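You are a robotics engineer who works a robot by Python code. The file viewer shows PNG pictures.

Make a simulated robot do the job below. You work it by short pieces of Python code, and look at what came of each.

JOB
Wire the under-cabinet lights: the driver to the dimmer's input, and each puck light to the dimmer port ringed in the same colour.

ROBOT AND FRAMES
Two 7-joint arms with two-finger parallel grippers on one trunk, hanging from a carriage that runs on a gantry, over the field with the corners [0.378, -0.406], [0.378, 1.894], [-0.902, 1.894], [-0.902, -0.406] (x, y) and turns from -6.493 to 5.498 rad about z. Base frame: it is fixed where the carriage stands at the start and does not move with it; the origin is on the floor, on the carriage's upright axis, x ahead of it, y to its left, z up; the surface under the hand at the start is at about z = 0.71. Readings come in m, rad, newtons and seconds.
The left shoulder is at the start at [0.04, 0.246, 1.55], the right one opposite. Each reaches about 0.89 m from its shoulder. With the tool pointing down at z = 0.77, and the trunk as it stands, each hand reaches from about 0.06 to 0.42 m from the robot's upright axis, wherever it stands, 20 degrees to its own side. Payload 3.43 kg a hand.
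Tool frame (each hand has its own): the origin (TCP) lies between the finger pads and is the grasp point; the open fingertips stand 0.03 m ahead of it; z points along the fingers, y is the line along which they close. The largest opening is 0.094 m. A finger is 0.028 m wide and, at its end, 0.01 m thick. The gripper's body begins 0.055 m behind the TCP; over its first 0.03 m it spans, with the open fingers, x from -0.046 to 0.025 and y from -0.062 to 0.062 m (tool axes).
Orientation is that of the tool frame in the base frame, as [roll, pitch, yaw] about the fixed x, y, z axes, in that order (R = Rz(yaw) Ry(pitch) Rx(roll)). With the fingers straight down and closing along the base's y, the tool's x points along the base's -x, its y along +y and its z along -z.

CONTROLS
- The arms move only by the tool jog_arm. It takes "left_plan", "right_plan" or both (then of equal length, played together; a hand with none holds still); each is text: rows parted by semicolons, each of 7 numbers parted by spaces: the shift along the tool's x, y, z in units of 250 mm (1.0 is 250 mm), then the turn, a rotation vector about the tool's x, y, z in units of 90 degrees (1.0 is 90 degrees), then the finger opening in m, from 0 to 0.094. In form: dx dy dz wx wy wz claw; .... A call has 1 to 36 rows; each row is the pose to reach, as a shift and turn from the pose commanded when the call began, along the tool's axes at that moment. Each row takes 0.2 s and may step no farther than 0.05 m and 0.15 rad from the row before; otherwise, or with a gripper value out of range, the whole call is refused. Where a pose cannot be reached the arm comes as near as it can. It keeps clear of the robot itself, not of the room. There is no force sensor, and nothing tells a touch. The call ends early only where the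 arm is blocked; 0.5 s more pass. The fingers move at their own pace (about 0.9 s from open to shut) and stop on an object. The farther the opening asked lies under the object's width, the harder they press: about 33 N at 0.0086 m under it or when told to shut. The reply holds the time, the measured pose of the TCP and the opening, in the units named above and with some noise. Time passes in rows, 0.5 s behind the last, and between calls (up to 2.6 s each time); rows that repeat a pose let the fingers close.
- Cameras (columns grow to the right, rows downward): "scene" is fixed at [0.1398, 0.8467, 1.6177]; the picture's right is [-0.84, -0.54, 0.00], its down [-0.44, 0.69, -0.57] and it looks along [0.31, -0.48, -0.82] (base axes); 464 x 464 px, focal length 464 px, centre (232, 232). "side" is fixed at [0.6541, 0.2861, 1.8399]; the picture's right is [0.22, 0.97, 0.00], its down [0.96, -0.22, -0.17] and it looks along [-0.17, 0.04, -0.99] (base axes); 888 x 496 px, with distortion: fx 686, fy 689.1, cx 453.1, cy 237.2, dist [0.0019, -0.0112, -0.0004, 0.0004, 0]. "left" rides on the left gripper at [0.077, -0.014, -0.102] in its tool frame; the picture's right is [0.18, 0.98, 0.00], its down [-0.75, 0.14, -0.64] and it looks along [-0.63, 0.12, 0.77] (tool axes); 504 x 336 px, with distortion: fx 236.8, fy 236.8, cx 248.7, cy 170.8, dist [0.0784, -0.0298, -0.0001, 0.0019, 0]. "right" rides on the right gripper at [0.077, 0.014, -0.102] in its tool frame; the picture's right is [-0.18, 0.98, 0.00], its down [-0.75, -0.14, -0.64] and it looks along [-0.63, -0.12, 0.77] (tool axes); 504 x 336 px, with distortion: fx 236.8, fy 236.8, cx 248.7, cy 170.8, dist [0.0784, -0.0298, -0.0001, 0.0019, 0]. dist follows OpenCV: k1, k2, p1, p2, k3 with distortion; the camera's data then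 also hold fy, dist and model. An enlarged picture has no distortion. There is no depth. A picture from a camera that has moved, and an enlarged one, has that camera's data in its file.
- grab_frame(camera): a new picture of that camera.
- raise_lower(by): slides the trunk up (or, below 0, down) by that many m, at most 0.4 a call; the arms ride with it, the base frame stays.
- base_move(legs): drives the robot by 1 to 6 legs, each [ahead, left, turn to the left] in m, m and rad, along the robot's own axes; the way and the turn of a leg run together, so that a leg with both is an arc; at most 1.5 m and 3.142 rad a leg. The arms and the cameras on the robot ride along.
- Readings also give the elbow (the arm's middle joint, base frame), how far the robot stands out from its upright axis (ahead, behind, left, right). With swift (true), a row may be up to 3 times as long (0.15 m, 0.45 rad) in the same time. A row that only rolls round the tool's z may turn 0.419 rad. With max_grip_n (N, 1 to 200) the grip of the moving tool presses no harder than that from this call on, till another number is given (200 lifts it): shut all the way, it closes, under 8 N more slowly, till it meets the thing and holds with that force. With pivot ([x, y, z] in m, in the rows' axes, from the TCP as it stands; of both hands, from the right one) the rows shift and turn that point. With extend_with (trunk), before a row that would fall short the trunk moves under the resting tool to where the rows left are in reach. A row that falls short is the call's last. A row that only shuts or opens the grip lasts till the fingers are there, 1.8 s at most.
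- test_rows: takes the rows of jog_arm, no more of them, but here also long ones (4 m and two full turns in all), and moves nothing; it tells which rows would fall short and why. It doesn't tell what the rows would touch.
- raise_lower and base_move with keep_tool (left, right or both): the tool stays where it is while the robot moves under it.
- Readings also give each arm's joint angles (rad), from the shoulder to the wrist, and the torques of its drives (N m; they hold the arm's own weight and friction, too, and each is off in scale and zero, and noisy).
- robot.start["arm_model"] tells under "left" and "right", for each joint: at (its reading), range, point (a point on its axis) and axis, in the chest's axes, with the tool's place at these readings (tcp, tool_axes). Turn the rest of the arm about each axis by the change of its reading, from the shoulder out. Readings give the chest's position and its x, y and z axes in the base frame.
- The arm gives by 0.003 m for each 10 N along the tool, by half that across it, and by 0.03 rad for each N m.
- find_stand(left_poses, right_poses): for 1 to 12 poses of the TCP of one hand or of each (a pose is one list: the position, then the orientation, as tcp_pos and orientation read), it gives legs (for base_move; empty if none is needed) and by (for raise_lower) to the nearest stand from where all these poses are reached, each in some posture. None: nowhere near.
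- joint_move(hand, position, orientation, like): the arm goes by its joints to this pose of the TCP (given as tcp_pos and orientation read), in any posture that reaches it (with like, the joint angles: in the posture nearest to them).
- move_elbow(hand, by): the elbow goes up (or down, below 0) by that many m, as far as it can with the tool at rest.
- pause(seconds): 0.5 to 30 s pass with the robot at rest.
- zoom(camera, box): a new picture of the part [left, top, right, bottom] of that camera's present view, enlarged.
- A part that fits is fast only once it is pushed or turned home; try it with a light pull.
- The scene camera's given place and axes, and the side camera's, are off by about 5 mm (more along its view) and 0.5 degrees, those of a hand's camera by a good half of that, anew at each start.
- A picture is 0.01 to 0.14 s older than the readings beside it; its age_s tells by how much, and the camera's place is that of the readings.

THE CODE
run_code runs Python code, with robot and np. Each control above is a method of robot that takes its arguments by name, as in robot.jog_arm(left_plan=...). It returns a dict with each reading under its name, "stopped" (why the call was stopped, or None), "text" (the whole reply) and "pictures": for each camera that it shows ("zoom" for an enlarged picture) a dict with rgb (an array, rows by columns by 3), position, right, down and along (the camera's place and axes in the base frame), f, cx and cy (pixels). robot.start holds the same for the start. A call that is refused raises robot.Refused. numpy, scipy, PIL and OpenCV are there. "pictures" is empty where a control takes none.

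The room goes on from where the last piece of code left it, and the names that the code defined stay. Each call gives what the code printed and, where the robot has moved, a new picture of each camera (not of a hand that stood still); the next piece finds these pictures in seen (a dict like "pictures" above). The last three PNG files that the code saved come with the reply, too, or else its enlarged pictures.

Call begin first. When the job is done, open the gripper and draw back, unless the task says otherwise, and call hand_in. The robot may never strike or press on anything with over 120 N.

Request:
begin()

```text
The code runs in /workdir/runs/start0.
clock: 0.0
left_tcp_pos: [0.2711, 0.2822, 1.0935]
left_orientation: [-3.141, 0.0, 3.142]
left_opening: 0.0942
left_joint angles: [-0.468, -0.045, 0.117, 2.265, 0.059, -1.798, -0.183]
left_joint torques: [1.55, 0.99, -0.02, 9.17, 0.24, -0.13, 0.06]
left_elbow: [-0.0843, 0.2341, 1.234]
right_tcp_pos: [0.384, 0.0736, 1.014]
right_orientation: [-3.139, -0.002, 3.141]
right_opening: 0.0939
right_joint angles: [0.176, -0.159, -0.714, 1.354, -0.119, -1.59, 0.846]
right_joint torques: [15.61, -9.87, 1.0, 9.94, -0.16, 0.01, 0.11]
right_elbow: [0.1208, -0.1748, 1.2294]
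trunk travel left (down, up): [-0.703, 0.078]
robot x, y, heading: [-0.0003, 0.0001, -0.002]
stands out: [0.439, 0.15, 0.345, 0.312]
chest position: [0.0002, -0.0, 1.5492]
chest axes: [[1.0, 0.0, 0.0], [0.0, 1.0, 0.0], [0.0, 0.0, 1.0]]
at 0 s; pictures: scene, right, left, side
```

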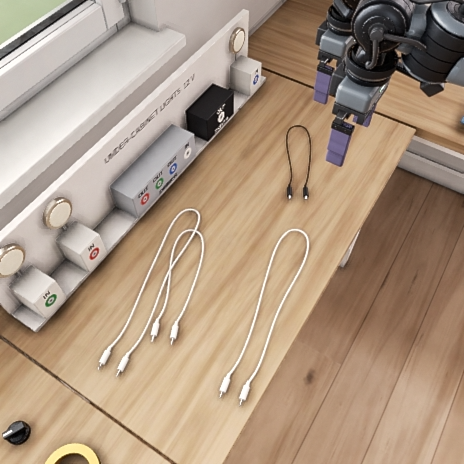

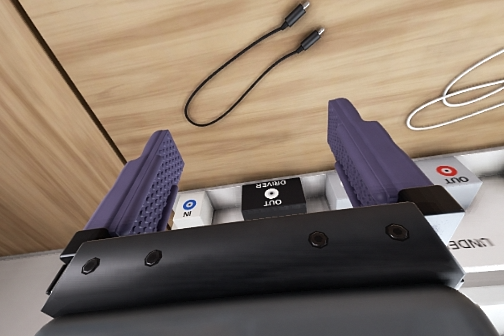

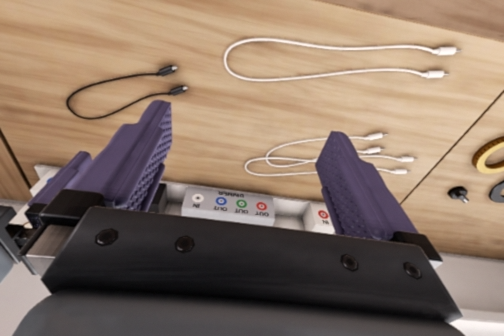

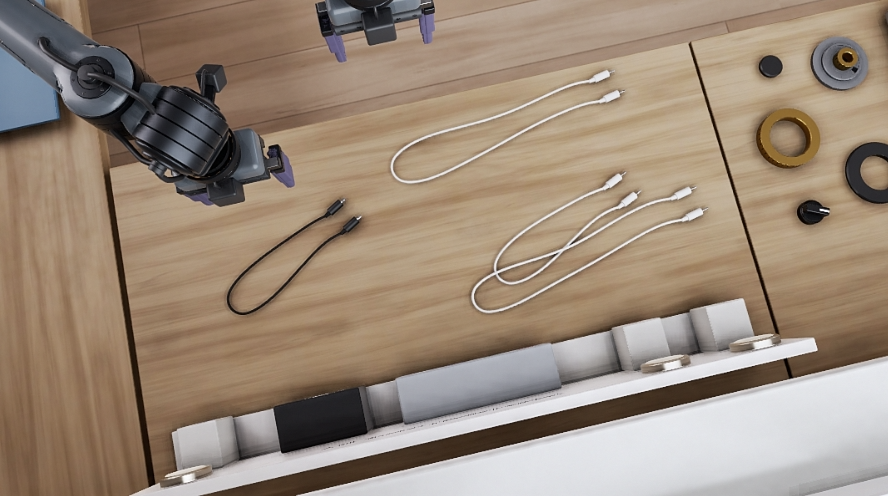

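```python
import json
print(robot.start.keys())
print(robot.start['arm_model'])
for k,v in robot.start['pictures'].items():
    print(k,{a:b for a,b in v.items() if a!='rgb'})
from PIL import Image
def sv(p,n): Image.fromarray(p['rgb']).save(n)
r=robot.zoom(camera='scene',box=[0,180,160,340]); sv(r['pictures']['zoom'],'a.png'); print(r['text'])
r=robot.zoom(camera='scene',box=[100,20,290,230]); sv(r['pictures']['zoom'],'b.png')
r=robot.zoom(camera='scene',box=[80,290,270,420]); sv(r['pictures']['zoom'],'c.png')
print({a:b for a,b in r['pictures']['zoom'].items() if a!='rgb'})
```

```text
dict_keys(['stopped', 'text', 'clock', 'left_tcp_pos', 'left_orientation', 'left_opening', 'left_joint angles', 'left_joint torques', 'left_elbow', 'right_tcp_pos', 'right_orientation', 'right_opening', 'right_joint angles', 'right_joint torques', 'right_elbow', 'trunk travel left (down, up)', 'robot x, y, heading', 'stands out', 'chest position', 'chest axes', 'pictures', 'arm_model'])
{'left': {'at': [-0.46688, -0.04451, 0.11746, 2.26526, 0.05917, -1.79699, -0.18256], 'range': [[-1.15192, 2.96706], [-0.40143, 2.56563], [-2.56563, 2.56563], [0.03491, 2.51327], [-1.46608, 1.46608], [-2.00713, 2.00713], [-3.00197, 3.00197]], 'point': [[0.04, 0.1732, 0.0], [0.04, 0.2462, 0.0], [-0.0057, 0.2417, -0.0906], [-0.0847, 0.2347, -0.3163], [0.196, 0.2696, -0.2835], [0.2709, 0.2834, -0.2659], [0.2709, 0.2834, -0.3209]], 'axis': [[0.0, -1.0, 0.0], [0.8929, 0.0, -0.4502], [0.4497, 0.0446, 0.8921], [0.1246, -0.9921, -0.0133], [-0.2205, -0.0407, 0.9745], [0.1816, -0.9834, 0.0], [0.0, 0.0, 1.0]], 'slides': [False, False, False, False, False, False, False], 'tcp': [0.2709, 0.2834, -0.4559], 'tool_axes': [[-1.0, -0.0001, 0.0], [-0.0001, 1.0, 0.0], [0.0, 0.0, -1.0]]}, 'right': {'at': [0.17558, -0.15795, -0.71384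, 1.3549, -0.11798, -1.59069, 0.84631], 'range': [[-1.15192, 2.96706], [-0.40143, 2.56563], [-2.56563, 2.56563], [0.03491, 2.51327], [-1.46608, 1.46608], [-2.00713, 2.00713], [-3.00197, 3.00197]], 'point': [[0.04, -0.1732, 0.0], [0.04, -0.2462, 0.0], [0.0575, -0.2302, -0.0988], [0.1211, -0.1726, -0.3221], [0.3328, 0.0161, -0.3478], [0.3846, 0.0746, -0.3463], [0.3846, 0.0747, -0.4013]], 'axis': [[0.0, -1.0, 0.0], [-0.9846, 0.0, -0.1746], [0.1725, 0.1574, -0.9724], [0.6655, -0.7464, -0.0028], [0.0129, 0.0152, -0.9998], [0.7487, -0.6629, -0.0004], [-0.0004, 0.0002, -1.0]], 'slides': [False, False, False, False, False, False, False], 'tcp': [0.3845, 0.0747, -0.5363], 'tool_axes': [[-1.0, 0.0002, 0.0004], [0.0002, 1.0, 0.0002], [-0.0004, 0.0002, -1.0]]}}
scene {'position': array([0.1398, 0.8467, 1.6177]), 'right': array([-0.842 , -0.5395,  0.    ]), 'down': array([-0.4449,  0.6944, -0.5656]), 'along': array([ 0.3051, -0.4762, -0.8247]), 'f': 464.1, 'cx': 232.0, 'cy': 232.0, 'age_s': 0.041}
right {'position': array([0.3069, 0.0892, 1.1146]), 'right': array([1.834e-01, 9.831e-01, 4.000e-04]), 'down': array([ 0.7543, -0.1411,  0.6412]), 'along': array([ 0.6303, -0.1174, -0.7674]), 'f': 236.8, 'cx': 248.7, 'cy': 170.8, 'fy': 236.8, 'dist': array([ 0.0784, -0.0298, -0.0001,  0.0019,  0.    ]), 'model': 'radial', 'age_s': 0.047}
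left {'position': array([0.1936, 0.2692, 1.1962]), 'right': array([-1.840e-01,  9.829e-01,  7.000e-04]), 'down': array([0.754 , 0.1407, 0.6417]), 'along': array([ 0.6306,  0.1185, -0.767 ]), 'f': 236.8, 'cx': 248.7, 'cy': 170.8, 'fy': 236.8, 'dist': array([ 0.0784, -0.0298, -0.0001,  0.0019,  0.    ]), 'model': 'radial', 'age_s': 0.053}
side {'position': array([0.6541, 0.2861, 1.8399]), 'right': array([0.2249, 0.9744, 0.    ]), 'down': array([ 0.9602, -0.2216, -0.1701]), 'along': array([-0.1657,  0.0382, -0.9854]), 'f': 686.0, 'cx': 453.1, 'cy': 237.2, 'fy': 689.1, 'dist': array([ 0.0019, -0.0112, -0.0004,  0.0004,  0.    ]), 'model': 'radial', 'age_s': 0.03}
2.90 times; it has an f, cx and cy of its own
{'position': array([0.1398, 0.8467, 1.6177]), 'right': array([-0.842 , -0.5395,  0.    ]), 'down': array([-0.4449,  0.6944, -0.5656]), 'along': array([ 0.3051, -0.4762, -0.8247]), 'f': 1133.5, 'cx': 371.2, 'cy': -68.4, 'age_s': 0.041}
at 0 s; pictures: a.png, b.png, c.png
```

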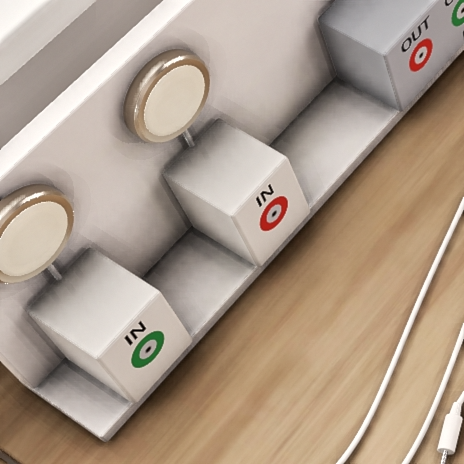

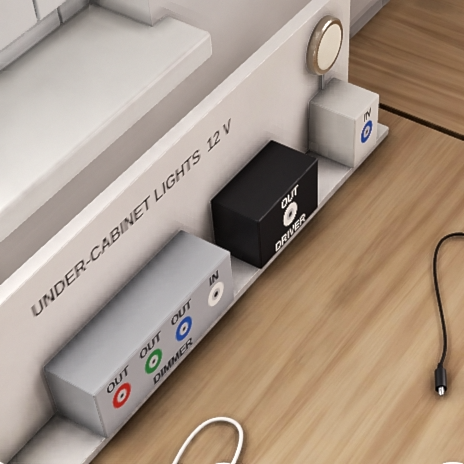

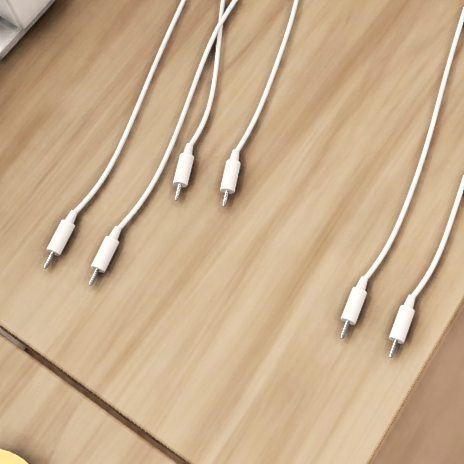

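```python
import cv2
from scipy.spatial.transform import Rotation as Rot
def ray(p,u,v):
    fx=p['f']; fy=p.get('fy',fx)
    if p.get('dist') is not None:
        K=np.array([[fx,0,p['cx']],[0,fy,p['cy']],[0,0,1.]])
        x,y=cv2.undistortPoints(np.array([[[u,v]]],float),K,np.array(p['dist'],float))[0,0]
    else:
        x=(u-p['cx'])/fx; y=(v-p['cy'])/fy
    d=np.array(p['right'])*x+np.array(p['down'])*y+np.array(p['along'])
    return np.array(p['position'],float), d/np.linalg.norm(d)
def onz(p,u,v,z):
    o,d=ray(p,u,v); return o+d*(z-o[2])/d[2]
def proj(p,X):
    X=np.array(X,float)-p['position']
    c=np.array([X@p['right'],X@p['down'],X@p['along']])
    fx=p['f']; fy=p.get('fy',fx)
    x,y=c[0]/c[2],c[1]/c[2]
    if p.get('dist') is not None:
        k1,k2,p1,p2,k3=p['dist']; r2=x*x+y*y; g=1+k1*r2+k2*r2*r2+k3*r2**3
        x,y=x*g+2*p1*x*y+p2*(r2+2*x*x), y*g+p1*(r2+2*y*y)+2*p2*x*y
    return np.array([fx*x+p['cx'],fy*y+p['cy']])
def tri(rays):
    A=np.zeros((3,3)); b=np.zeros(3)
    for o,d in rays:
        M=np.eye(3)-np.outer(d,d); A+=M; b+=M@o
    X=np.linalg.solve(A,b)
    return X,[float(np.linalg.norm(np.cross(X-o,d))) for o,d in rays]
np.set_printoptions(precision=4,suppress=True)
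def zm(cam,box,n):
    r=robot.zoom(camera=cam,box=box); p=r['pictures']['zoom']; sv(p,n); return p
Z1=zm('side',[575,155,725,239],'a.png')
Z2=zm('side',[270,175,420,259],'b.png')
Z3=zm('side',[530,45,680,129],'c.png')
for z in (Z1,Z2,Z3): print(z['rgb'].shape,z['f'],z['cx'],z['cy'])
```

```text
(498, 888, 3) 4064.0 -721.9 486.0
(498, 888, 3) 4061.7 1084.0 368.0
(498, 888, 3) 4064.0 -455.2 1134.3
at 0 s; pictures: a.png, b.png, c.png
```

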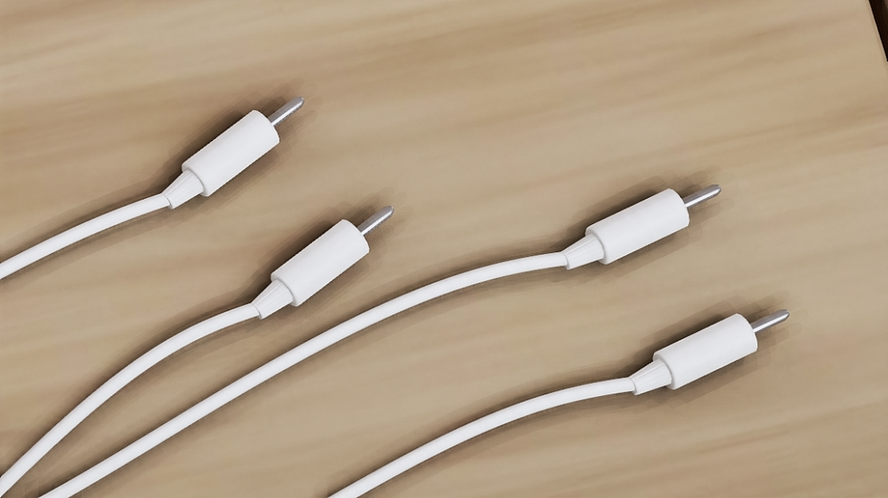

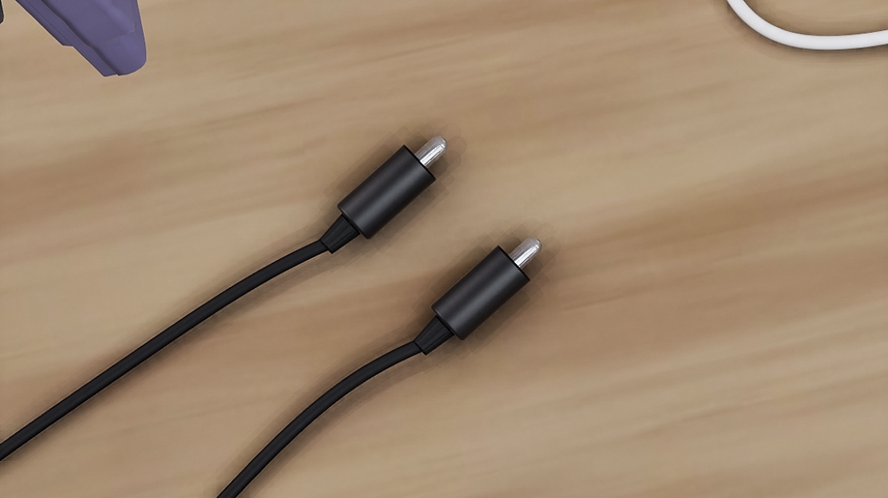

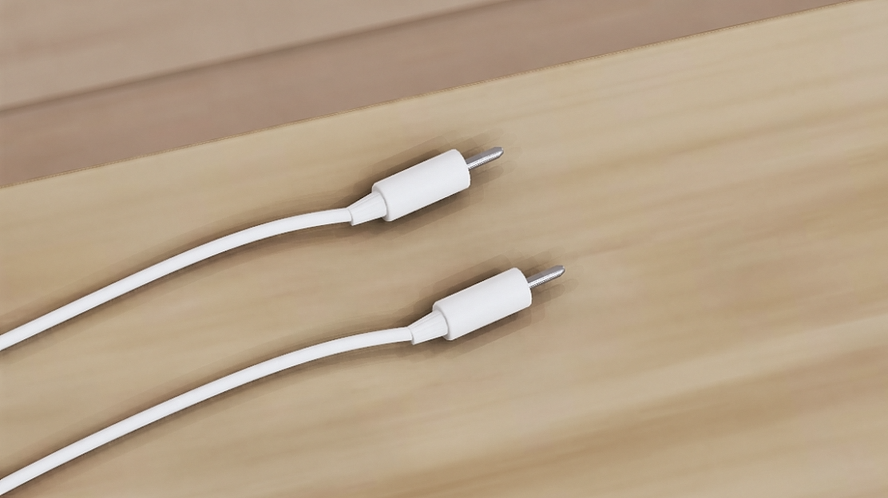

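```python
S=robot.start['pictures']
zt=0.717
for n,z,pts in [('A1',Z1,[(302,100),(267,123),(192,182)]),('A2',Z1,[(393,208),(358,232),(282,291)]),('B1',Z1,[(720,188),(681,206),(595,247)]),('B2',Z1,[(789,313),(749,331),(661,371)]),
 ('K1',Z2,[(443,140),(420,162),(353,222)]),('K2',Z2,[(539,242),(514,263),(447,324)]),('C1',Z3,[(503,151),(463,167),(380,202)]),('C2',Z3,[(565,269),(524,285),(441,321)])]:
    P=[onz(z,*q,zt) for q in pts]
    d=P[1]-P[2]
    print(n,P[0],(P[1]+P[2])/2,np.linalg.norm(P[0]-P[1]),np.linalg.norm(d),np.degrees(np.arctan2(d[1],d[0])))
ports={'red':[('scene',145,199),('left',262,206),('right',446,171)],'green':[('scene',159,184),('left',241,204)],'blue':[('scene',173,169),('left',221,201)],'in':[('scene',188,153),('left',198,198)],
'drv':[('scene',221,117),('right',272,194)],'pblue':[('scene',256,80),('right',190,205)],'pred':[('scene',94,254),('left',323,214)]}
for k,v in ports.items():
    print(k,*tri([ray(S[c],u,w) for c,u,w in v]))
print(tri([ray(S['scene'],100,369),ray(S['side'],708,208)]))
print(tri([ray(S['scene'],240,405),ray(S['side'],615,70),ray(S['left'],463,51)]))
print(tri([ray(S['scene'],306,199),ray(S['side'],345,199),ray(S['right'],310,3)]))
print(onz(S['scene'],50,300,0.75))
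```

```text
A1 [0.4221 0.6392 0.717 ] [0.4323 0.615  0.717 ] 0.01228327783058091 0.027986960167757396 115.1167666108037
A2 [0.4584 0.6559 0.717 ] [0.4688 0.6316 0.717 ] 0.012401822543581912 0.028079118591893205 114.55355946012659
B1 [0.4737 0.7479 0.717 ] [0.4792 0.7221 0.717 ] 0.012536268133166616 0.027755722102076844 102.45461876081326
B2 [0.5129 0.7566 0.717 ] [0.5181 0.7304 0.717 ] 0.012726853948107086 0.02798340482225224 101.29858505448036
K1 [0.3606 0.1674 0.717 ] [0.3717 0.1489 0.717 ] 0.008993836299336182 0.02530720989681758 120.2557854356588
K2 [0.3956 0.1879 0.717 ] [0.4063 0.1689 0.717 ] 0.009174453465666754 0.025388674349902465 120.50710049607119
C1 [0.2438 0.6685 0.717 ] [0.2485 0.6426 0.717 ] 0.01288592017193885 0.02691627685453922 100.69188558929197
C2 [0.283  0.6765 0.717 ] [0.2877 0.6504 0.717 ] 0.013089135766703366 0.026911098694770142 101.14671736608209
red [0.6653 0.3925 0.7683] [0.008918217006072308, 0.0037867122486639894, 0.005154907639502243]
green [0.6725 0.3353 0.7653] [0.0049335627630853, 0.004933562763085189]
blue [0.6715 0.2804 0.7659] [0.006140410597384947, 0.006140410597384981]
in [0.6702 0.2193 0.7676] [0.007022498543795241, 0.007022498543795388]
drv [0.6683 0.0697 0.7727] [0.008042794723159757, 0.008042794723159608]
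pblue [ 0.6698 -0.1103  0.772 ] [0.008436816394715637, 0.008436816394715677]
pred [0.6692 0.5662 0.7658] [0.004694705949188339, 0.0046947059491883715]
(array([0.512 , 0.7451, 0.734 ]), [0.00500369366189581, 0.00500369366189581])
(array([0.2455, 0.6575, 0.733 ]), [0.00444574283782066, 0.0067471706363459545, 0.004910463476577511])
(array([0.3633, 0.1634, 0.7355]), [0.005062144084979383, 0.006563885231942369, 0.007208353684641453])
[0.6849 0.691  0.75  ]
at 0 s; pictures: none, as the robot has not moved
```

```python
st=robot.start
def upd(r):
    global st
    st=r
    if r.get('stopped'): print('STOPPED:',r['stopped'])
    return r
def pose(h,r=None):
    r=r or st
    return np.array(r[h+'_tcp_pos'],float), Rot.from_euler('xyz',r[h+'_orientation']).as_matrix()
R0=np.diag([-1.,1,-1])
def ori(yaw=0,tilt=0,roll=0):
    # yaw (deg): heading of the tool's -x ; tilt: fingers lean forward along the heading
    return Rot.from_euler('z',yaw,degrees=True).as_matrix()@Rot.from_euler('x',roll,degrees=True).as_matrix()@Rot.from_euler('y',-tilt,degrees=True).as_matrix()@R0
def eul(R): return Rot.from_matrix(R).as_euler('xyz')
def pl(p,R): return [float(x) for x in p]+[float(x) for x in eul(R)]
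grip={'left':0.094,'right':0.094}
def mkrows(h,wps,step=0.04,astep=0.12,base=None):
    p0,Rb=base if base is not None else pose(h)
    rows=[];pp,Rp=p0,Rb
    for w in wps:
        p,R=np.array(w[0],float),w[1]
        g=w[2] if len(w)>2 and w[2] is not None else grip[h]
        s=w[3] if len(w)>3 else step
        rv=Rot.from_matrix(Rp.T@R).as_rotvec()
        n=max(1,int(np.ceil(np.linalg.norm(p-pp)/s-1e-6)),int(np.ceil(np.linalg.norm(rv)/astep)))
        for i in range(1,n+1):
            t=i/n; pi=pp+(p-pp)*t; Ri=Rp@Rot.from_rotvec(rv*t).as_matrix()
            d=Rb.T@(pi-p0)/0.25; w_=Rot.from_matrix(Rb.T@Ri).as_rotvec()/(np.pi/2)
            rows.append(list(d)+list(w_)+[g])
        pp,Rp=p,R
    return rows
def txt(rows): return '; '.join(' '.join('%.5f'%x for x in r) for r in rows)
def show(h):
    p,R=pose(h); print(h,p,'z',R[:,2],'y',R[:,1],'open',st[h+'_opening'],'q',np.array(st[h+'_joint angles']))
def go(h,wps,step=0.04,astep=0.12,**kw):
    rows=mkrows(h,wps,step,astep)
    r=upd(robot.jog_arm(**{h+'_plan':txt(rows)},**kw)); grip[h]=rows[-1][6]
    return r
def test(h,wps):
    rows=mkrows(h,wps,0.05,0.15)
    r=robot.test_rows(**{h+'_plan':txt(rows)}); print(r['text']); return r
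print(ori(0,45))
r=robot.find_stand(left_poses=[pl([0.65,0.39,0.79],ori(0)),pl([0.65,0.69,0.79],ori(0)),pl([0.43,0.615,0.755],ori(115)),pl([0.52,0.73,0.755],ori(101))]); print(r['text'])
r=robot.find_stand(right_poses=[pl([0.65,0.22,0.79],ori(0)),pl([0.65,0.07,0.79],ori(0)),pl([0.37,0.15,0.755],ori(120))]); print(r['text'])
Z1=zm('side',[460,215,620,305],'a.png')
Z2=zm('scene',[130,200,220,290],'b.png')
```

```text
[[-0.7071  0.      0.7071]
 [ 0.      1.      0.    ]
 [-0.7071  0.     -0.7071]]
legs: [[0.225, 0.15, 0.0]]
by: -0.3
legs: [[0.15, 0.15, 0.0]]
by: -0.5
at 0 s; pictures: scene, side, a.png, b.png
```

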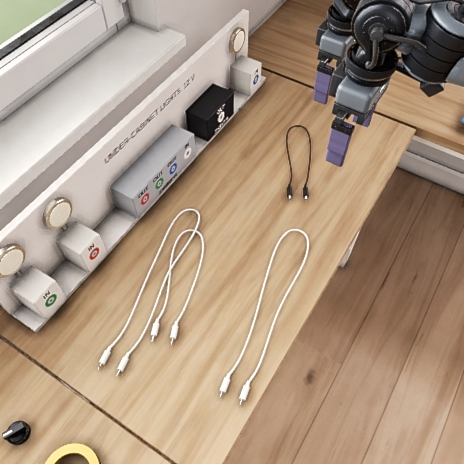

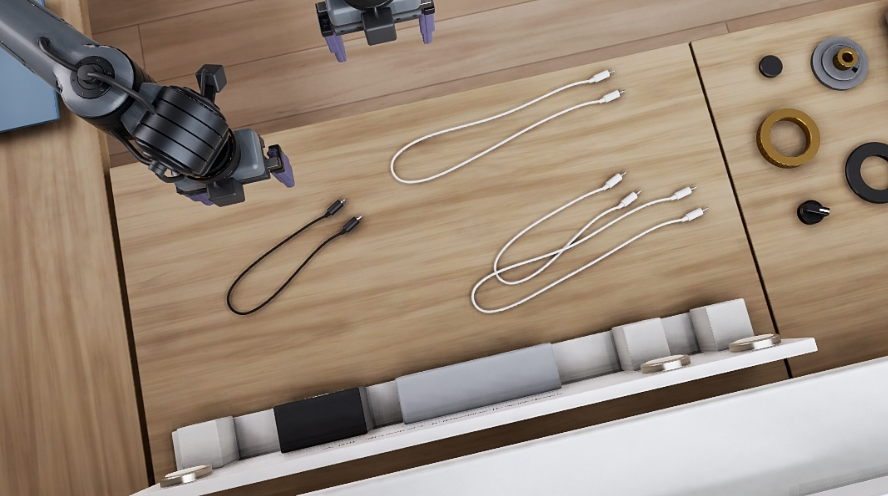

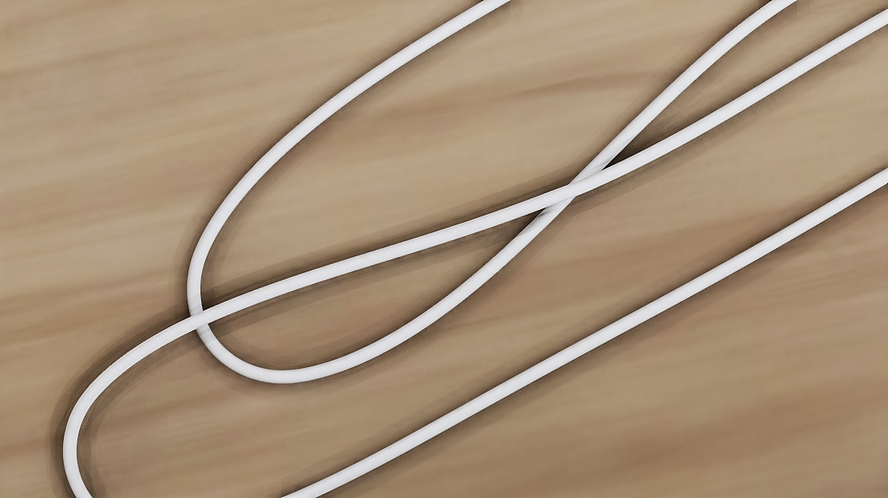

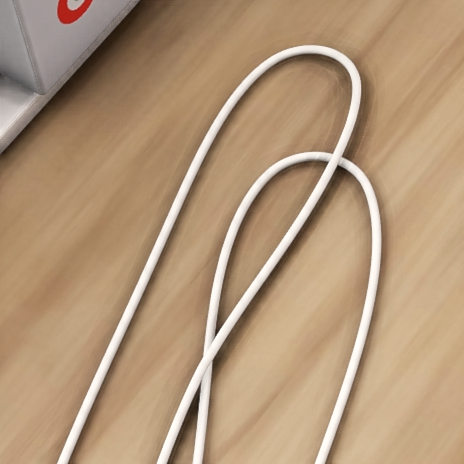

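```python
cab={'A':[(603,189),(570,203),(540,220),(510,242),(497,260),(495,270),(501,280),(512,283),(535,274),(562,251),(590,222),(617,208)],
'B':[(671,198),(640,206),(605,225),(562,250),(525,262),(496,272),(477,285),(473,298),(480,310),(492,311),(520,302),(570,276),(620,246),(655,227),(682,220)],
'C':[(589,81),(560,89),(520,108),(470,124),(425,137),(400,151),(392,165),(396,177),(410,182),(440,175),(490,148),(540,121),(575,107),(599,102)],
'K':[(324,216),(290,238),(250,266),(232,287),(229,300),(235,312),(248,313),(270,300),(300,268),(320,246),(340,233)]}
for k,v in cab.items():
    P=np.array([onz(S['side'],*q,0.73) for q in v]); print(k,np.linalg.norm(np.diff(P,axis=0),axis=1).sum())
for q in [(110,168),(691,42),(791,378),(152,484)]: print(onz(S['side'],*q,0.725))
r=upd(robot.base_move(legs=[[0.12,0.15,0]])); print(r['text'])
```

```text
A 0.48848978031366225
B 0.7689875399841078
C 0.7707088969448282
K 0.44920108642055123
[ 0.2227 -0.2059  0.725 ]
[0.2264 0.8079 0.725 ]
[0.8086 0.8028 0.725 ]
[ 0.7392 -0.2142  0.725 ]
clock: 1.8
left_tcp_pos: [0.3916, 0.4312, 1.0946]
left_orientation: [-3.141, 0.0, 3.142]
left_opening: 0.0942
left_joint angles: [-0.468, -0.045, 0.117, 2.265, 0.059, -1.798, -0.183]
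left_joint torques: [1.37, 0.62, 0.04, 9.42, 0.22, -0.2, 0.03]
left_elbow: [0.0339, 0.3843, 1.2321]
right_tcp_pos: [0.5051, 0.223, 1.0138]
right_orientation: [-3.139, -0.002, 3.141]
right_opening: 0.0939
right_joint angles: [0.176, -0.159, -0.714, 1.354, -0.119, -1.59, 0.846]
right_joint torques: [15.96, -10.19, 1.1, 10.43, -0.1, -0.05, 0.11]
right_elbow: [0.2392, -0.0238, 1.2254]
trunk travel left (down, up): [-0.703, 0.078]
robot x, y, heading: [0.1224, 0.1488, 0.004]
stands out: [0.439, 0.15, 0.346, 0.312]
chest position: [0.1199, 0.1484, 1.5491]
chest axes: [[1.0, 0.0, 0.0001], [0.0, 1.0, 0.0002], [-0.0001, -0.0002, 1.0]]
at 2 s; pictures: scene, right, left, side
```

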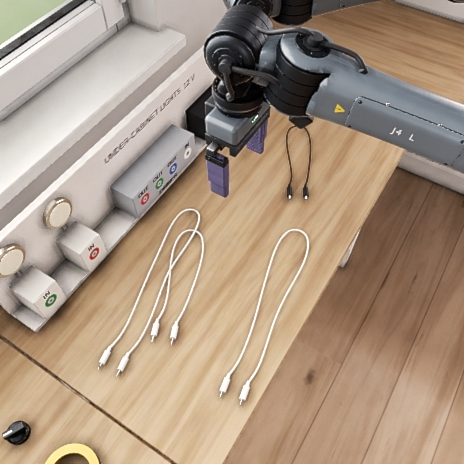

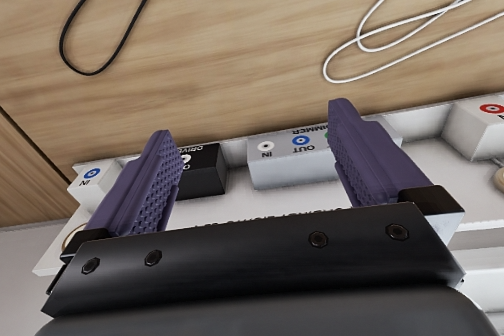

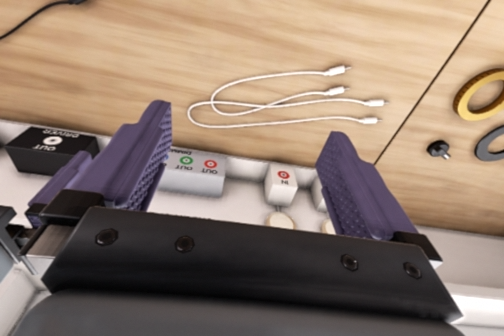

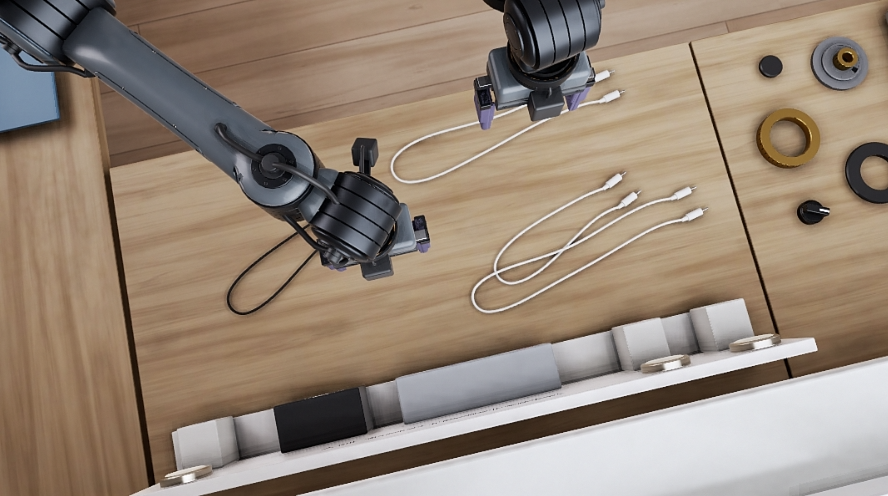

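```python
for i in range(4):
    r=robot.grab_frame(camera='right'); p=r['pictures']['right']
    print(list(r.keys()) if i==0 else '', p['position'],p['along'],p['right'])
for i in range(4):
    r=upd(robot.pause(seconds=0.5)); q=robot.grab_frame(camera='right')['pictures']['right']
    print(r['right_tcp_pos'],r['right_orientation'],q['position'],q['along'],r['chest position'])
r=robot.test_rows(right_plan='0 0 1 0 0 0 0.09'); print(r['text'])
```

```text
['stopped', 'text', 'taken', 'pictures'] [0.4269 0.2373 1.1151] [ 0.6312 -0.1163 -0.7669] [0.1835 0.983  0.0021]
 [0.4269 0.2373 1.1151] [ 0.6312 -0.1163 -0.7669] [0.1835 0.983  0.0021]
 [0.4269 0.2373 1.1151] [ 0.6312 -0.1163 -0.7669] [0.1835 0.983  0.0021]
 [0.4269 0.2373 1.1151] [ 0.6312 -0.1163 -0.7669] [0.1835 0.983  0.0021]
[0.5054, 0.2232, 1.0138] [-3.139, -0.002, 3.141] [0.4271 0.2376 1.115 ] [ 0.6312 -0.1164 -0.7669] [0.1202, 0.1487, 1.5491]
[0.5054, 0.2232, 1.0138] [-3.139, -0.002, 3.141] [0.4272 0.2376 1.115 ] [ 0.6312 -0.1164 -0.7668] [0.1202, 0.1487, 1.5491]
[0.5054, 0.2232, 1.0138] [-3.139, -0.002, 3.141] [0.4272 0.2376 1.115 ] [ 0.6312 -0.1165 -0.7669] [0.1202, 0.1487, 1.5491]
[0.5054, 0.2232, 1.0138] [-3.139, -0.002, 3.141] [0.4272 0.2376 1.115 ] [ 0.6312 -0.1165 -0.7669] [0.1202, 0.1487, 1.5491]
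right hand would fall short: row 1 (row 1: the arm would meet the robot's body; short by 0.109 m and 0.0 rad; the last pose is in reach with the trunk moved by -0.15 m; with extend_with the robot looks for a place from which the rows are in reach)
at 4 s; pictures: scene, side
```

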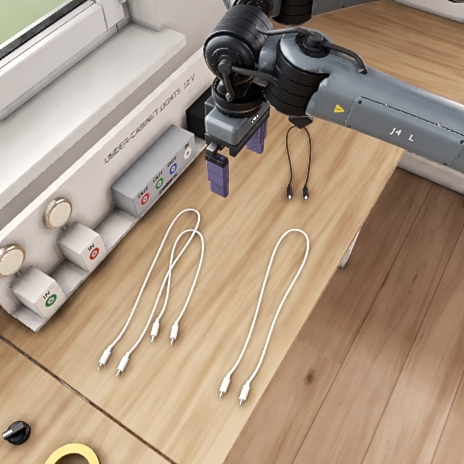

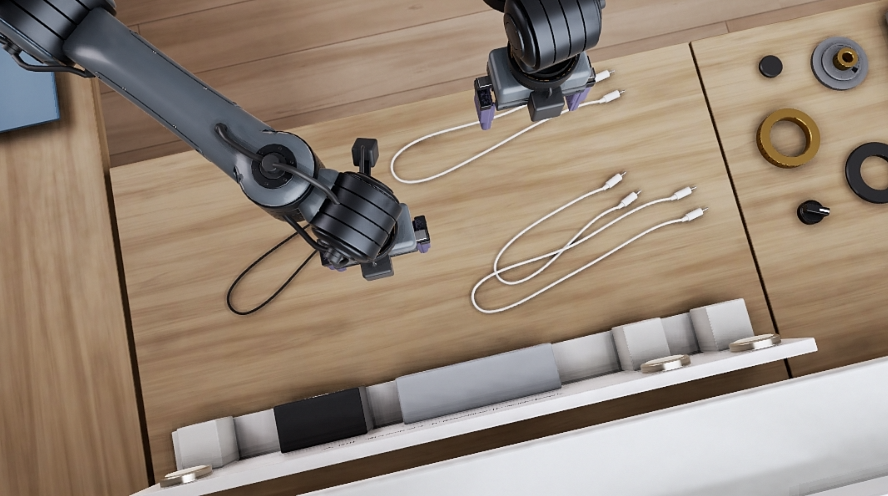

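```python
r=upd(robot.raise_lower(by=-0.08)); 
go('left',[([0.47,0.55,1.02],ori(0))])
r=upd(robot.raise_lower(by=-0.14,keep_tool='both')); print(r['text'])
```

```text
STOPPED: the arm was blocked (arm near the robot's body); the commanded pose is now the measured one
clock: 7.3
left_tcp_pos: [0.4688, 0.5502, 1.021]
left_orientation: [-3.141, 0.0, 3.142]
left_opening: 0.0942
left_joint angles: [-0.126, -0.047, 0.443, 1.911, 0.052, -1.777, -0.497]
left_joint torques: [6.76, 4.58, 0.0, 9.26, 0.19, -0.08, 0.06]
left_elbow: [0.1459, 0.3896, 1.1665]
right_tcp_pos: [0.5055, 0.2232, 1.014]
right_orientation: [-3.139, -0.002, 3.139]
right_opening: 0.0939
right_joint angles: [0.166, -0.168, -0.696, 1.477, -0.14, -1.712, 0.853]
right_joint torques: [15.48, -10.35, 0.73, 10.12, -0.12, 0.12, 0.03]
right_elbow: [0.2395, -0.0214, 1.1871]
right hand out of reach, approached as far as the arm can: row 1
trunk travel left (down, up): [-0.66, 0.121]
robot x, y, heading: [0.1227, 0.1492, 0.004]
stands out: [0.439, 0.094, 0.464, 0.312]
chest position: [0.1215, 0.1496, 1.5066]
chest axes: [[1.0, 0.0, -0.0001], [0.0, 1.0, 0.0], [0.0001, 0.0, 1.0]]
at 7 s; pictures: scene, left, side
```

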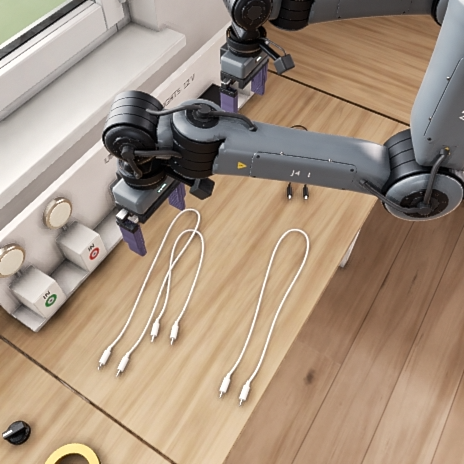

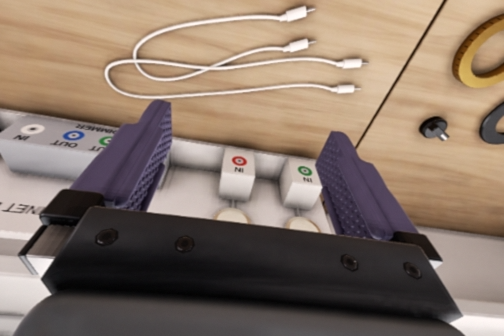

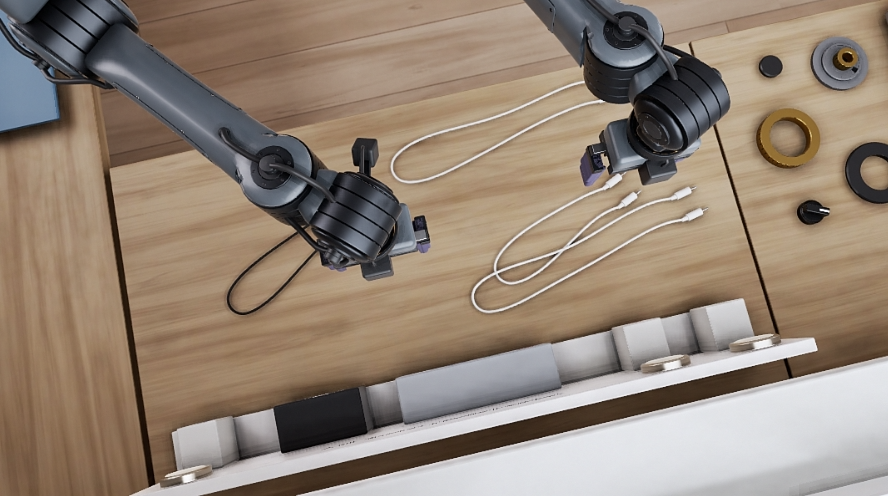

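```python
go('right',[([0.50,0.0,1.04],ori(0))]); show('right'); print(st['chest position'])
r=upd(robot.move_elbow(hand='right',by=0.04)); show('right'); print(st['right_elbow'])
r=upd(robot.move_elbow(hand='left',by=0.04)); show('left'); print(st['left_elbow'])
r=upd(robot.raise_lower(by=-0.12)); print(r['text'])
```

```text
right [ 0.4977 -0.0002  1.0395] z [-0.      0.0036 -1.    ] y [-0.0026  1.      0.0036] open 0.0939 q [-0.117 -0.04  -0.187  1.937 -0.218 -1.836  0.391]
[0.1215, 0.1497, 1.5066]
right [0.4985 0.0006 1.0407] z [ 0.002   0.0016 -1.    ] y [-0.0006  1.      0.0016] open 0.0939 q [-0.101 -0.206  0.016  1.909 -0.73  -1.876  0.668]
[0.1577, -0.0284, 1.1744]
left [0.4696 0.5498 1.0198] z [ 0.002   0.0006 -1.    ] y [-0.0004  1.      0.0006] open 0.0942 q [-0.08   0.424 -0.147  1.772  1.459 -1.976 -1.255]
[0.1668, 0.531, 1.1967]
clock: 13.9
left_tcp_pos: [0.4696, 0.5487, 0.9003]
left_orientation: [-3.141, 0.0, 3.142]
left_opening: 0.0942
left_joint angles: [-0.077, 0.419, -0.145, 1.765, 1.461, -1.974, -1.262]
left_joint torques: [8.12, 7.54, 4.01, 7.47, 0.3, -0.02, 0.04]
left_elbow: [0.1657, 0.5279, 1.0752]
right_tcp_pos: [0.5003, -0.0008, 0.9206]
right_orientation: [3.139, 0.0, -3.141]
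right_opening: 0.0939
right_joint angles: [-0.098, -0.201, 0.016, 1.901, -0.731, -1.871, 0.674]
right_joint torques: [11.38, -4.22, -1.64, 9.28, -0.18, 0.08, 0.11]
right_elbow: [0.1583, -0.0308, 1.06]
trunk travel left (down, up): [-0.54, 0.241]
robot x, y, heading: [0.1227, 0.1492, 0.004]
stands out: [0.434, 0.094, 0.463, 0.314]
chest position: [0.1215, 0.1488, 1.3895]
chest axes: [[1.0, 0.0, 0.0001], [0.0, 1.0, -0.0002], [-0.0001, 0.0002, 1.0]]
at 14 s; pictures: scene, right, left, side
```

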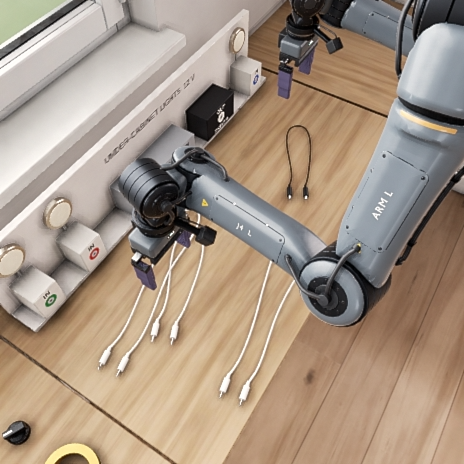

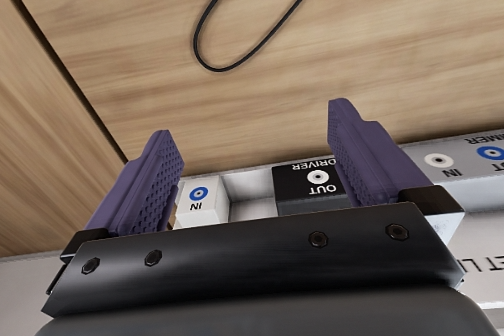

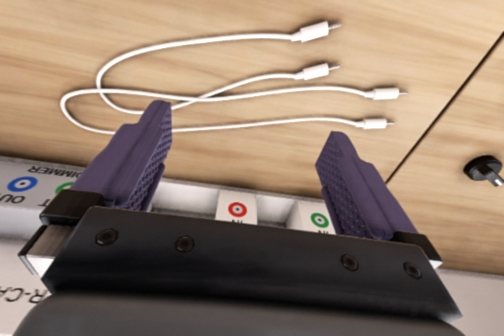

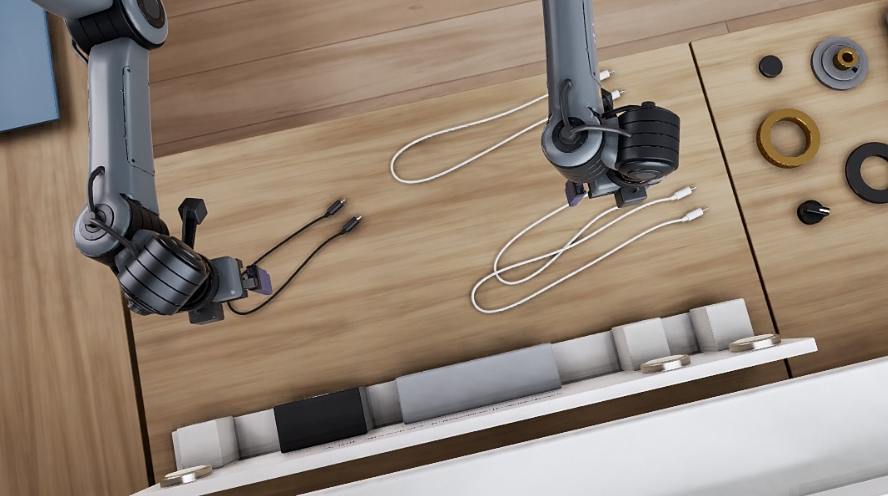

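```python
AM=robot.start['arm_model']
def fk(h,q,chest=None,full=False):
    m=AM[h]; T=np.eye(4); pts=[]
    for i in range(7):
        a=np.array(m['axis'][i]); a=a/np.linalg.norm(a); p=np.array(m['point'][i])
        pts.append(T[:3,:3]@p+T[:3,3])
        Ri=Rot.from_rotvec(a*(q[i]-m['at'][i])).as_matrix()
        Ti=np.eye(4);Ti[:3,:3]=Ri;Ti[:3,3]=p-Ri@p; T=T@Ti
    c=np.array(st['chest position']) if chest is None else np.array(chest)
    P=T[:3,:3]@np.array(m['tcp'])+T[:3,3]+c; R=T[:3,:3]@np.array(m['tool_axes']).T
    return (P,R,np.array(pts)+c) if full else (P,R)
print(fk('right',st['right_joint angles'])[0],fk('left',st['left_joint angles'])[0])
r=upd(robot.move_elbow(hand='left',by=-0.03)); show('left'); print(st['left_elbow'])
views=[]
def snap(h,tag):
    p=robot.grab_frame(camera=h)['pictures'][h]
    views.append(dict(h=h,tag=tag,pic=p,tcp=pose(h),q=st[h+'_joint angles'],chest=st['chest position'])); return p
go('right',[([0.54,0.0,0.87],ori(0,25))]); show('right'); p=snap('right','a')
z=zm('right',[170,60,340,173],'a.png')
```

```text
[ 0.501  -0.0005  0.9216] [0.4708 0.55   0.901 ]
left [0.4694 0.5511 0.8995] z [-0.001  -0.0006 -1.    ] y [-0.0004  1.     -0.0006] open 0.0942 q [-0.152  0.087  0.251  1.888  0.569 -1.799 -0.794]
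[0.1421, 0.4316, 1.0493]
right [0.5398 0.0012 0.8677] z [ 0.4241  0.0023 -0.9056] y [-0.0023  1.      0.0014] open 0.0939 q [ 0.063  0.517 -0.695  1.859 -0.353 -1.218  1.164]
at 17 s; pictures: scene, right, side, a.png
```

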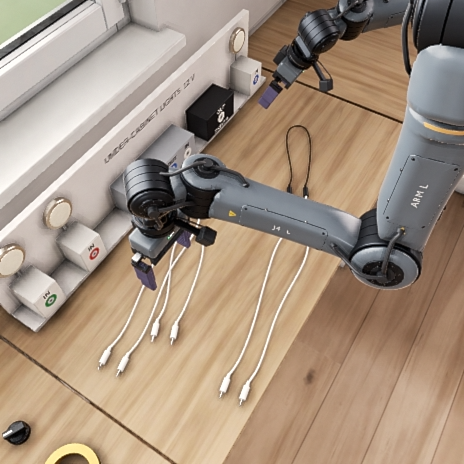

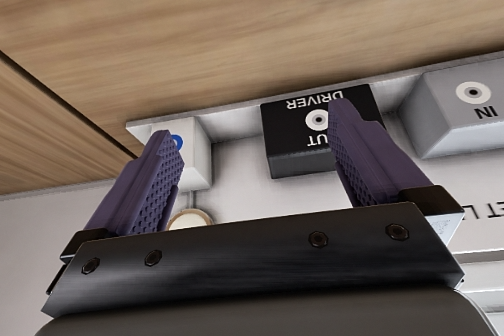

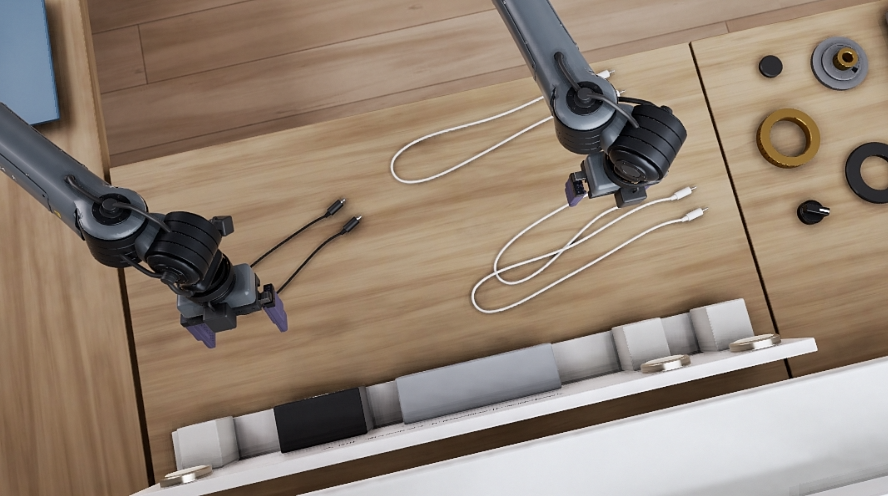

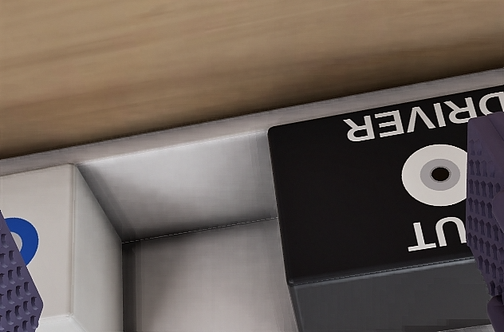

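```python
PORT={'red':[0.669,0.392,0.766],'green':[0.669,0.335,0.766],'blue':[0.669,0.280,0.766],'in':[0.669,0.219,0.766],'drv':[0.669,0.070,0.768],'pblue':[0.669,-0.110,0.768],'pred':[0.669,0.566,0.766],'pgreen':[0.669,0.68,0.766]}
PORT={k:np.array(v) for k,v in PORT.items()}
SZ={'left':(504,336),'right':(504,336),'scene':(464,464),'side':(888,496)}
def zoomat(cam,X,k=6,pic=None):
    pic=pic or robot.grab_frame(camera=cam)['pictures'][cam]
    u,v=proj(pic,X); W,H=SZ[cam]; w,h=W/k,H/k
    if not(0<u<W and 0<v<H): return None
    l=min(max(u-w/2,0),W-w); t=min(max(v-h/2,0),H-h)
    return robot.zoom(camera=cam,box=[int(round(l)),int(round(t)),int(round(l+w)),int(round(t+h))])['pictures']['zoom']
def projN(p,X):
    X=np.asarray(X,float)-p['position']
    a=X@p['along']; x=X@p['right']/a; y=X@p['down']/a
    fx=p['f']; fy=p.get('fy',fx)
    if p.get('dist') is not None:
        k1,k2,p1,p2,k3=p['dist']; r2=x*x+y*y; g=1+k1*r2+k2*r2*r2+k3*r2**3
        x,y=x*g+2*p1*x*y+p2*(r2+2*x*x), y*g+p1*(r2+2*y*y)+2*p2*x*y
    return np.stack([fx*x+p['cx'],fy*y+p['cy']],-1)
def rect(p,C,e1,e2,half=0.025,n=250):
    s=(np.arange(n)-(n-1)/2)*2*half/n
    G=C+s[None,:,None]*np.array(e1,float)+s[:,None,None]*np.array(e2,float)
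    uv=projN(p,G).astype(np.float32)
    return cv2.remap(p['rgb'],uv[...,0]-0.5,uv[...,1]-0.5,cv2.INTER_LINEAR),G
r=upd(robot.base_move(legs=[[0.0,0.27,0]])); show('right')
p=snap('right','b')
ims=[]
for k in ['drv','in','blue','green','red']:
    z=zoomat('right',PORT[k],5,p)
    if z: ims.append(rect(z,PORT[k],[0,-1,0],[0,0,-1])[0])
Image.fromarray(np.hstack(ims)).save('a.png')
```

```text
right [0.5394 0.2674 0.8694] z [ 0.4259  0.0037 -0.9047] y [-0.0037  1.      0.0023] open 0.0939 q [ 0.061  0.518 -0.693  1.859 -0.353 -1.215  1.162]
at 19 s; pictures: scene, right, left, side, a.png
```

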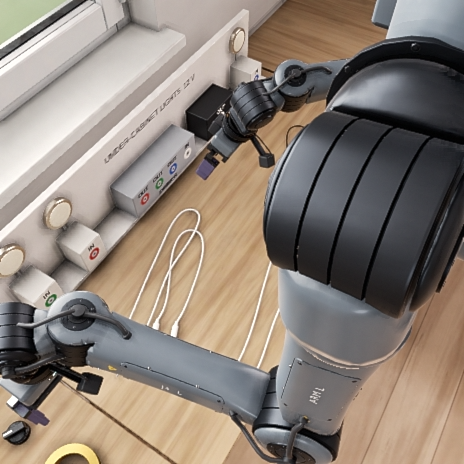

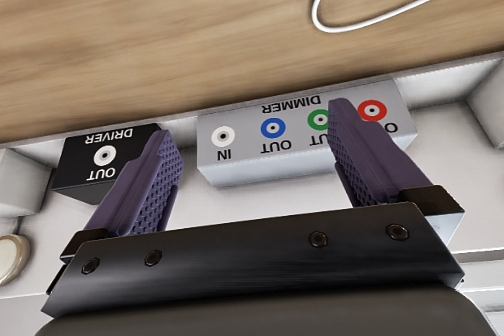

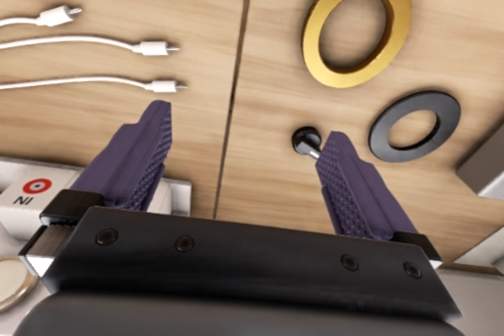

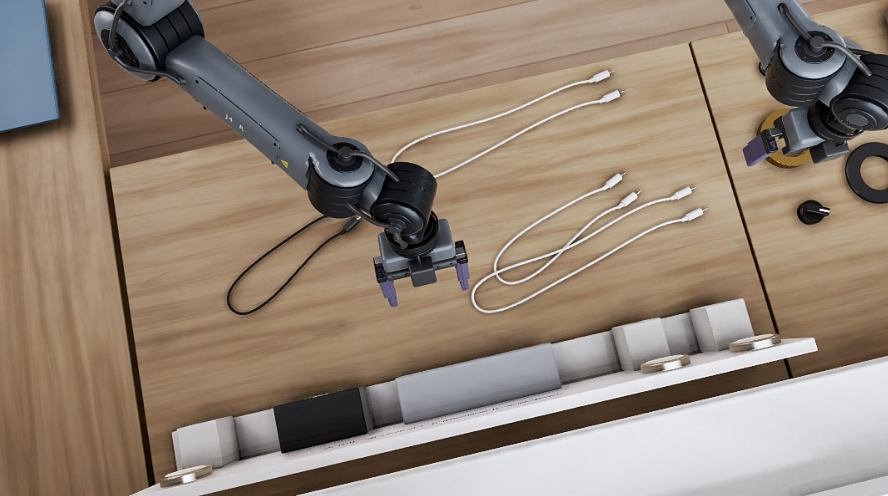

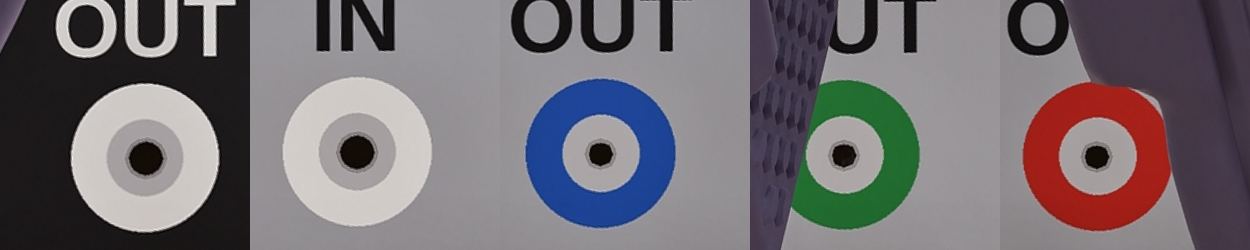

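```python
from scipy import ndimage as ndi
def findhole(z,C):
    im,G=rect(z,C,[0,-1,0],[0,0,-1],0.02,200)
    g=im.astype(float).mean(2); gs=ndi.gaussian_filter(g,1)
    yy,xx=np.mgrid[:200,:200]
    best=None
    lab,n=ndi.label(gs<np.percentile(gs,90)*0.42)
    for i in range(1,n+1):
        m=lab==i; a=m.sum()
        if not 200<a<1400: continue
        cy,cx=ndi.center_of_mass(m); rr=np.hypot(yy-cy,xx-cx); r0=np.sqrt(a/np.pi)
        if rr[m].max()>r0*1.35: continue
        ring=(rr>r0+7)&(rr<r0+14)
        if np.percentile(gs[ring],3)<0.7*np.median(gs[ring]): continue
        d=np.hypot(cy-100,cx-100)
        if best is None or d<best[0]: best=(d,cx,cy,r0)
    if best is None: return None
    _,cx,cy,r0=best
    X=C+np.array([0,-1,0])*(cx-99.5)*0.0002+np.array([0,0,-1])*(cy-99.5)*0.0002
    return X,r0*0.4
obs=[]
def camR(p): return np.stack([p['right'],p['down'],p['along']],1)
def orth(M):
    u,s,vt=np.linalg.svd(M); return u@vt
def measure(h,keys,tag=''):
    p=snap(h,tag); out={}
    for k in keys:
        z=zoomat(h,PORT[k],5,p)
        if z is None: continue
        f=findhole(z,PORT[k])
        if f is None: continue
        X,d=f; c=np.linalg.solve(camR(z),X-z['position']); c/=np.linalg.norm(c)
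        obs.append(dict(h=h,k=k,pos=np.array(z['position']),R=orth(camR(z)),c=c,view=len(views)-1)); out[k]=(X,round(d,1))
    print(tag,{k:(np.round(v[0][1:],4).tolist(),float(v[1])) for k,v in out.items()})
    return out
K5=['drv','in','blue','green','red','pred']
measure('right',K5,'b')
for i,(P,y,t,ro) in enumerate([([0.60,0.25,0.82],0,25,0),([0.60,0.31,0.84],0,5,0),([0.58,0.21,0.83],30,20,0),([0.56,0.36,0.84],-30,20,0),([0.48,0.28,0.90],0,15,0)]):
    go('right',[(P,ori(y,t,ro))]); upd(robot.pause(seconds=0.5)); show('right'); measure('right',K5,'c%d'%i)
```

```text
b {'drv': ([0.0658, 0.7613], 6.8), 'in': ([0.2226, 0.7605], 6.8), 'blue': ([0.2848, 0.7601], 4.5), 'green': ([0.3412, 0.7599], 4.5), 'red': ([0.3976, 0.7596], 4.6)}
right [0.6025 0.251  0.8203] z [ 0.4259  0.0017 -0.9048] y [-0.0028  1.      0.0005] open 0.0939 q [ 0.188  0.45  -0.707  1.559 -0.328 -1.044  1.089]
c0 {'drv': ([0.0638, 0.7596], 6.8), 'in': ([0.2224, 0.7587], 6.9), 'blue': ([0.2855, 0.7583], 4.6), 'red': ([0.3997, 0.7577], 4.5)}
right [0.5984 0.3089 0.8406] z [ 0.0809 -0.0017 -0.9967] y [ 0.0017  1.     -0.0016] open 0.0939 q [ 0.246  0.033 -0.291  1.344 -0.792 -1.463  1.073]
c1 {'drv': ([0.0646, 0.7617], 6.7), 'blue': ([0.2836, 0.7594], 4.5), 'green': ([0.3403, 0.7588], 4.6)}
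right [0.5795 0.2109 0.8293] z [ 0.2997  0.1705 -0.9387] y [-0.5024  0.8646 -0.0034] open 0.0939 q [ 0.101  0.435 -0.356  1.566 -0.862 -0.927  0.747]
c2 {'drv': ([0.0676, 0.7615], 6.8), 'in': ([0.2256, 0.761], 6.9), 'blue': ([0.2885, 0.7607], 4.6), 'green': ([0.3453, 0.7605], 4.4), 'pred': ([0.5844, 0.7597], 4.2)}
right [0.5604 0.36   0.8401] z [ 0.2942 -0.1669 -0.9411] y [0.5038 0.8638 0.0043] open 0.0939 q [ 0.257  0.206 -0.937  1.52   0.126 -1.461  1.321]
c3 {'in': ([0.2195, 0.7599], 6.9), 'blue': ([0.2819, 0.7594], 4.6), 'green': ([0.3383, 0.759], 4.6)}
right [0.4791 0.2803 0.8998] z [ 0.259  -0.0042 -0.9659] y [-0.0004  1.     -0.0044] open 0.0939 q [-0.206  0.253 -0.424  2.033 -0.253 -1.508  0.742]
c4 {'in': ([0.2225, 0.7616], 6.8), 'blue': ([0.2844, 0.7612], 4.5), 'green': ([0.3405, 0.7607], 4.5), 'pred': ([0.576, 0.7591], 4.7)}
at 28 s; pictures: scene, right, side, 096_zoom.png, 097_zoom.png, 098_zoom.png
```

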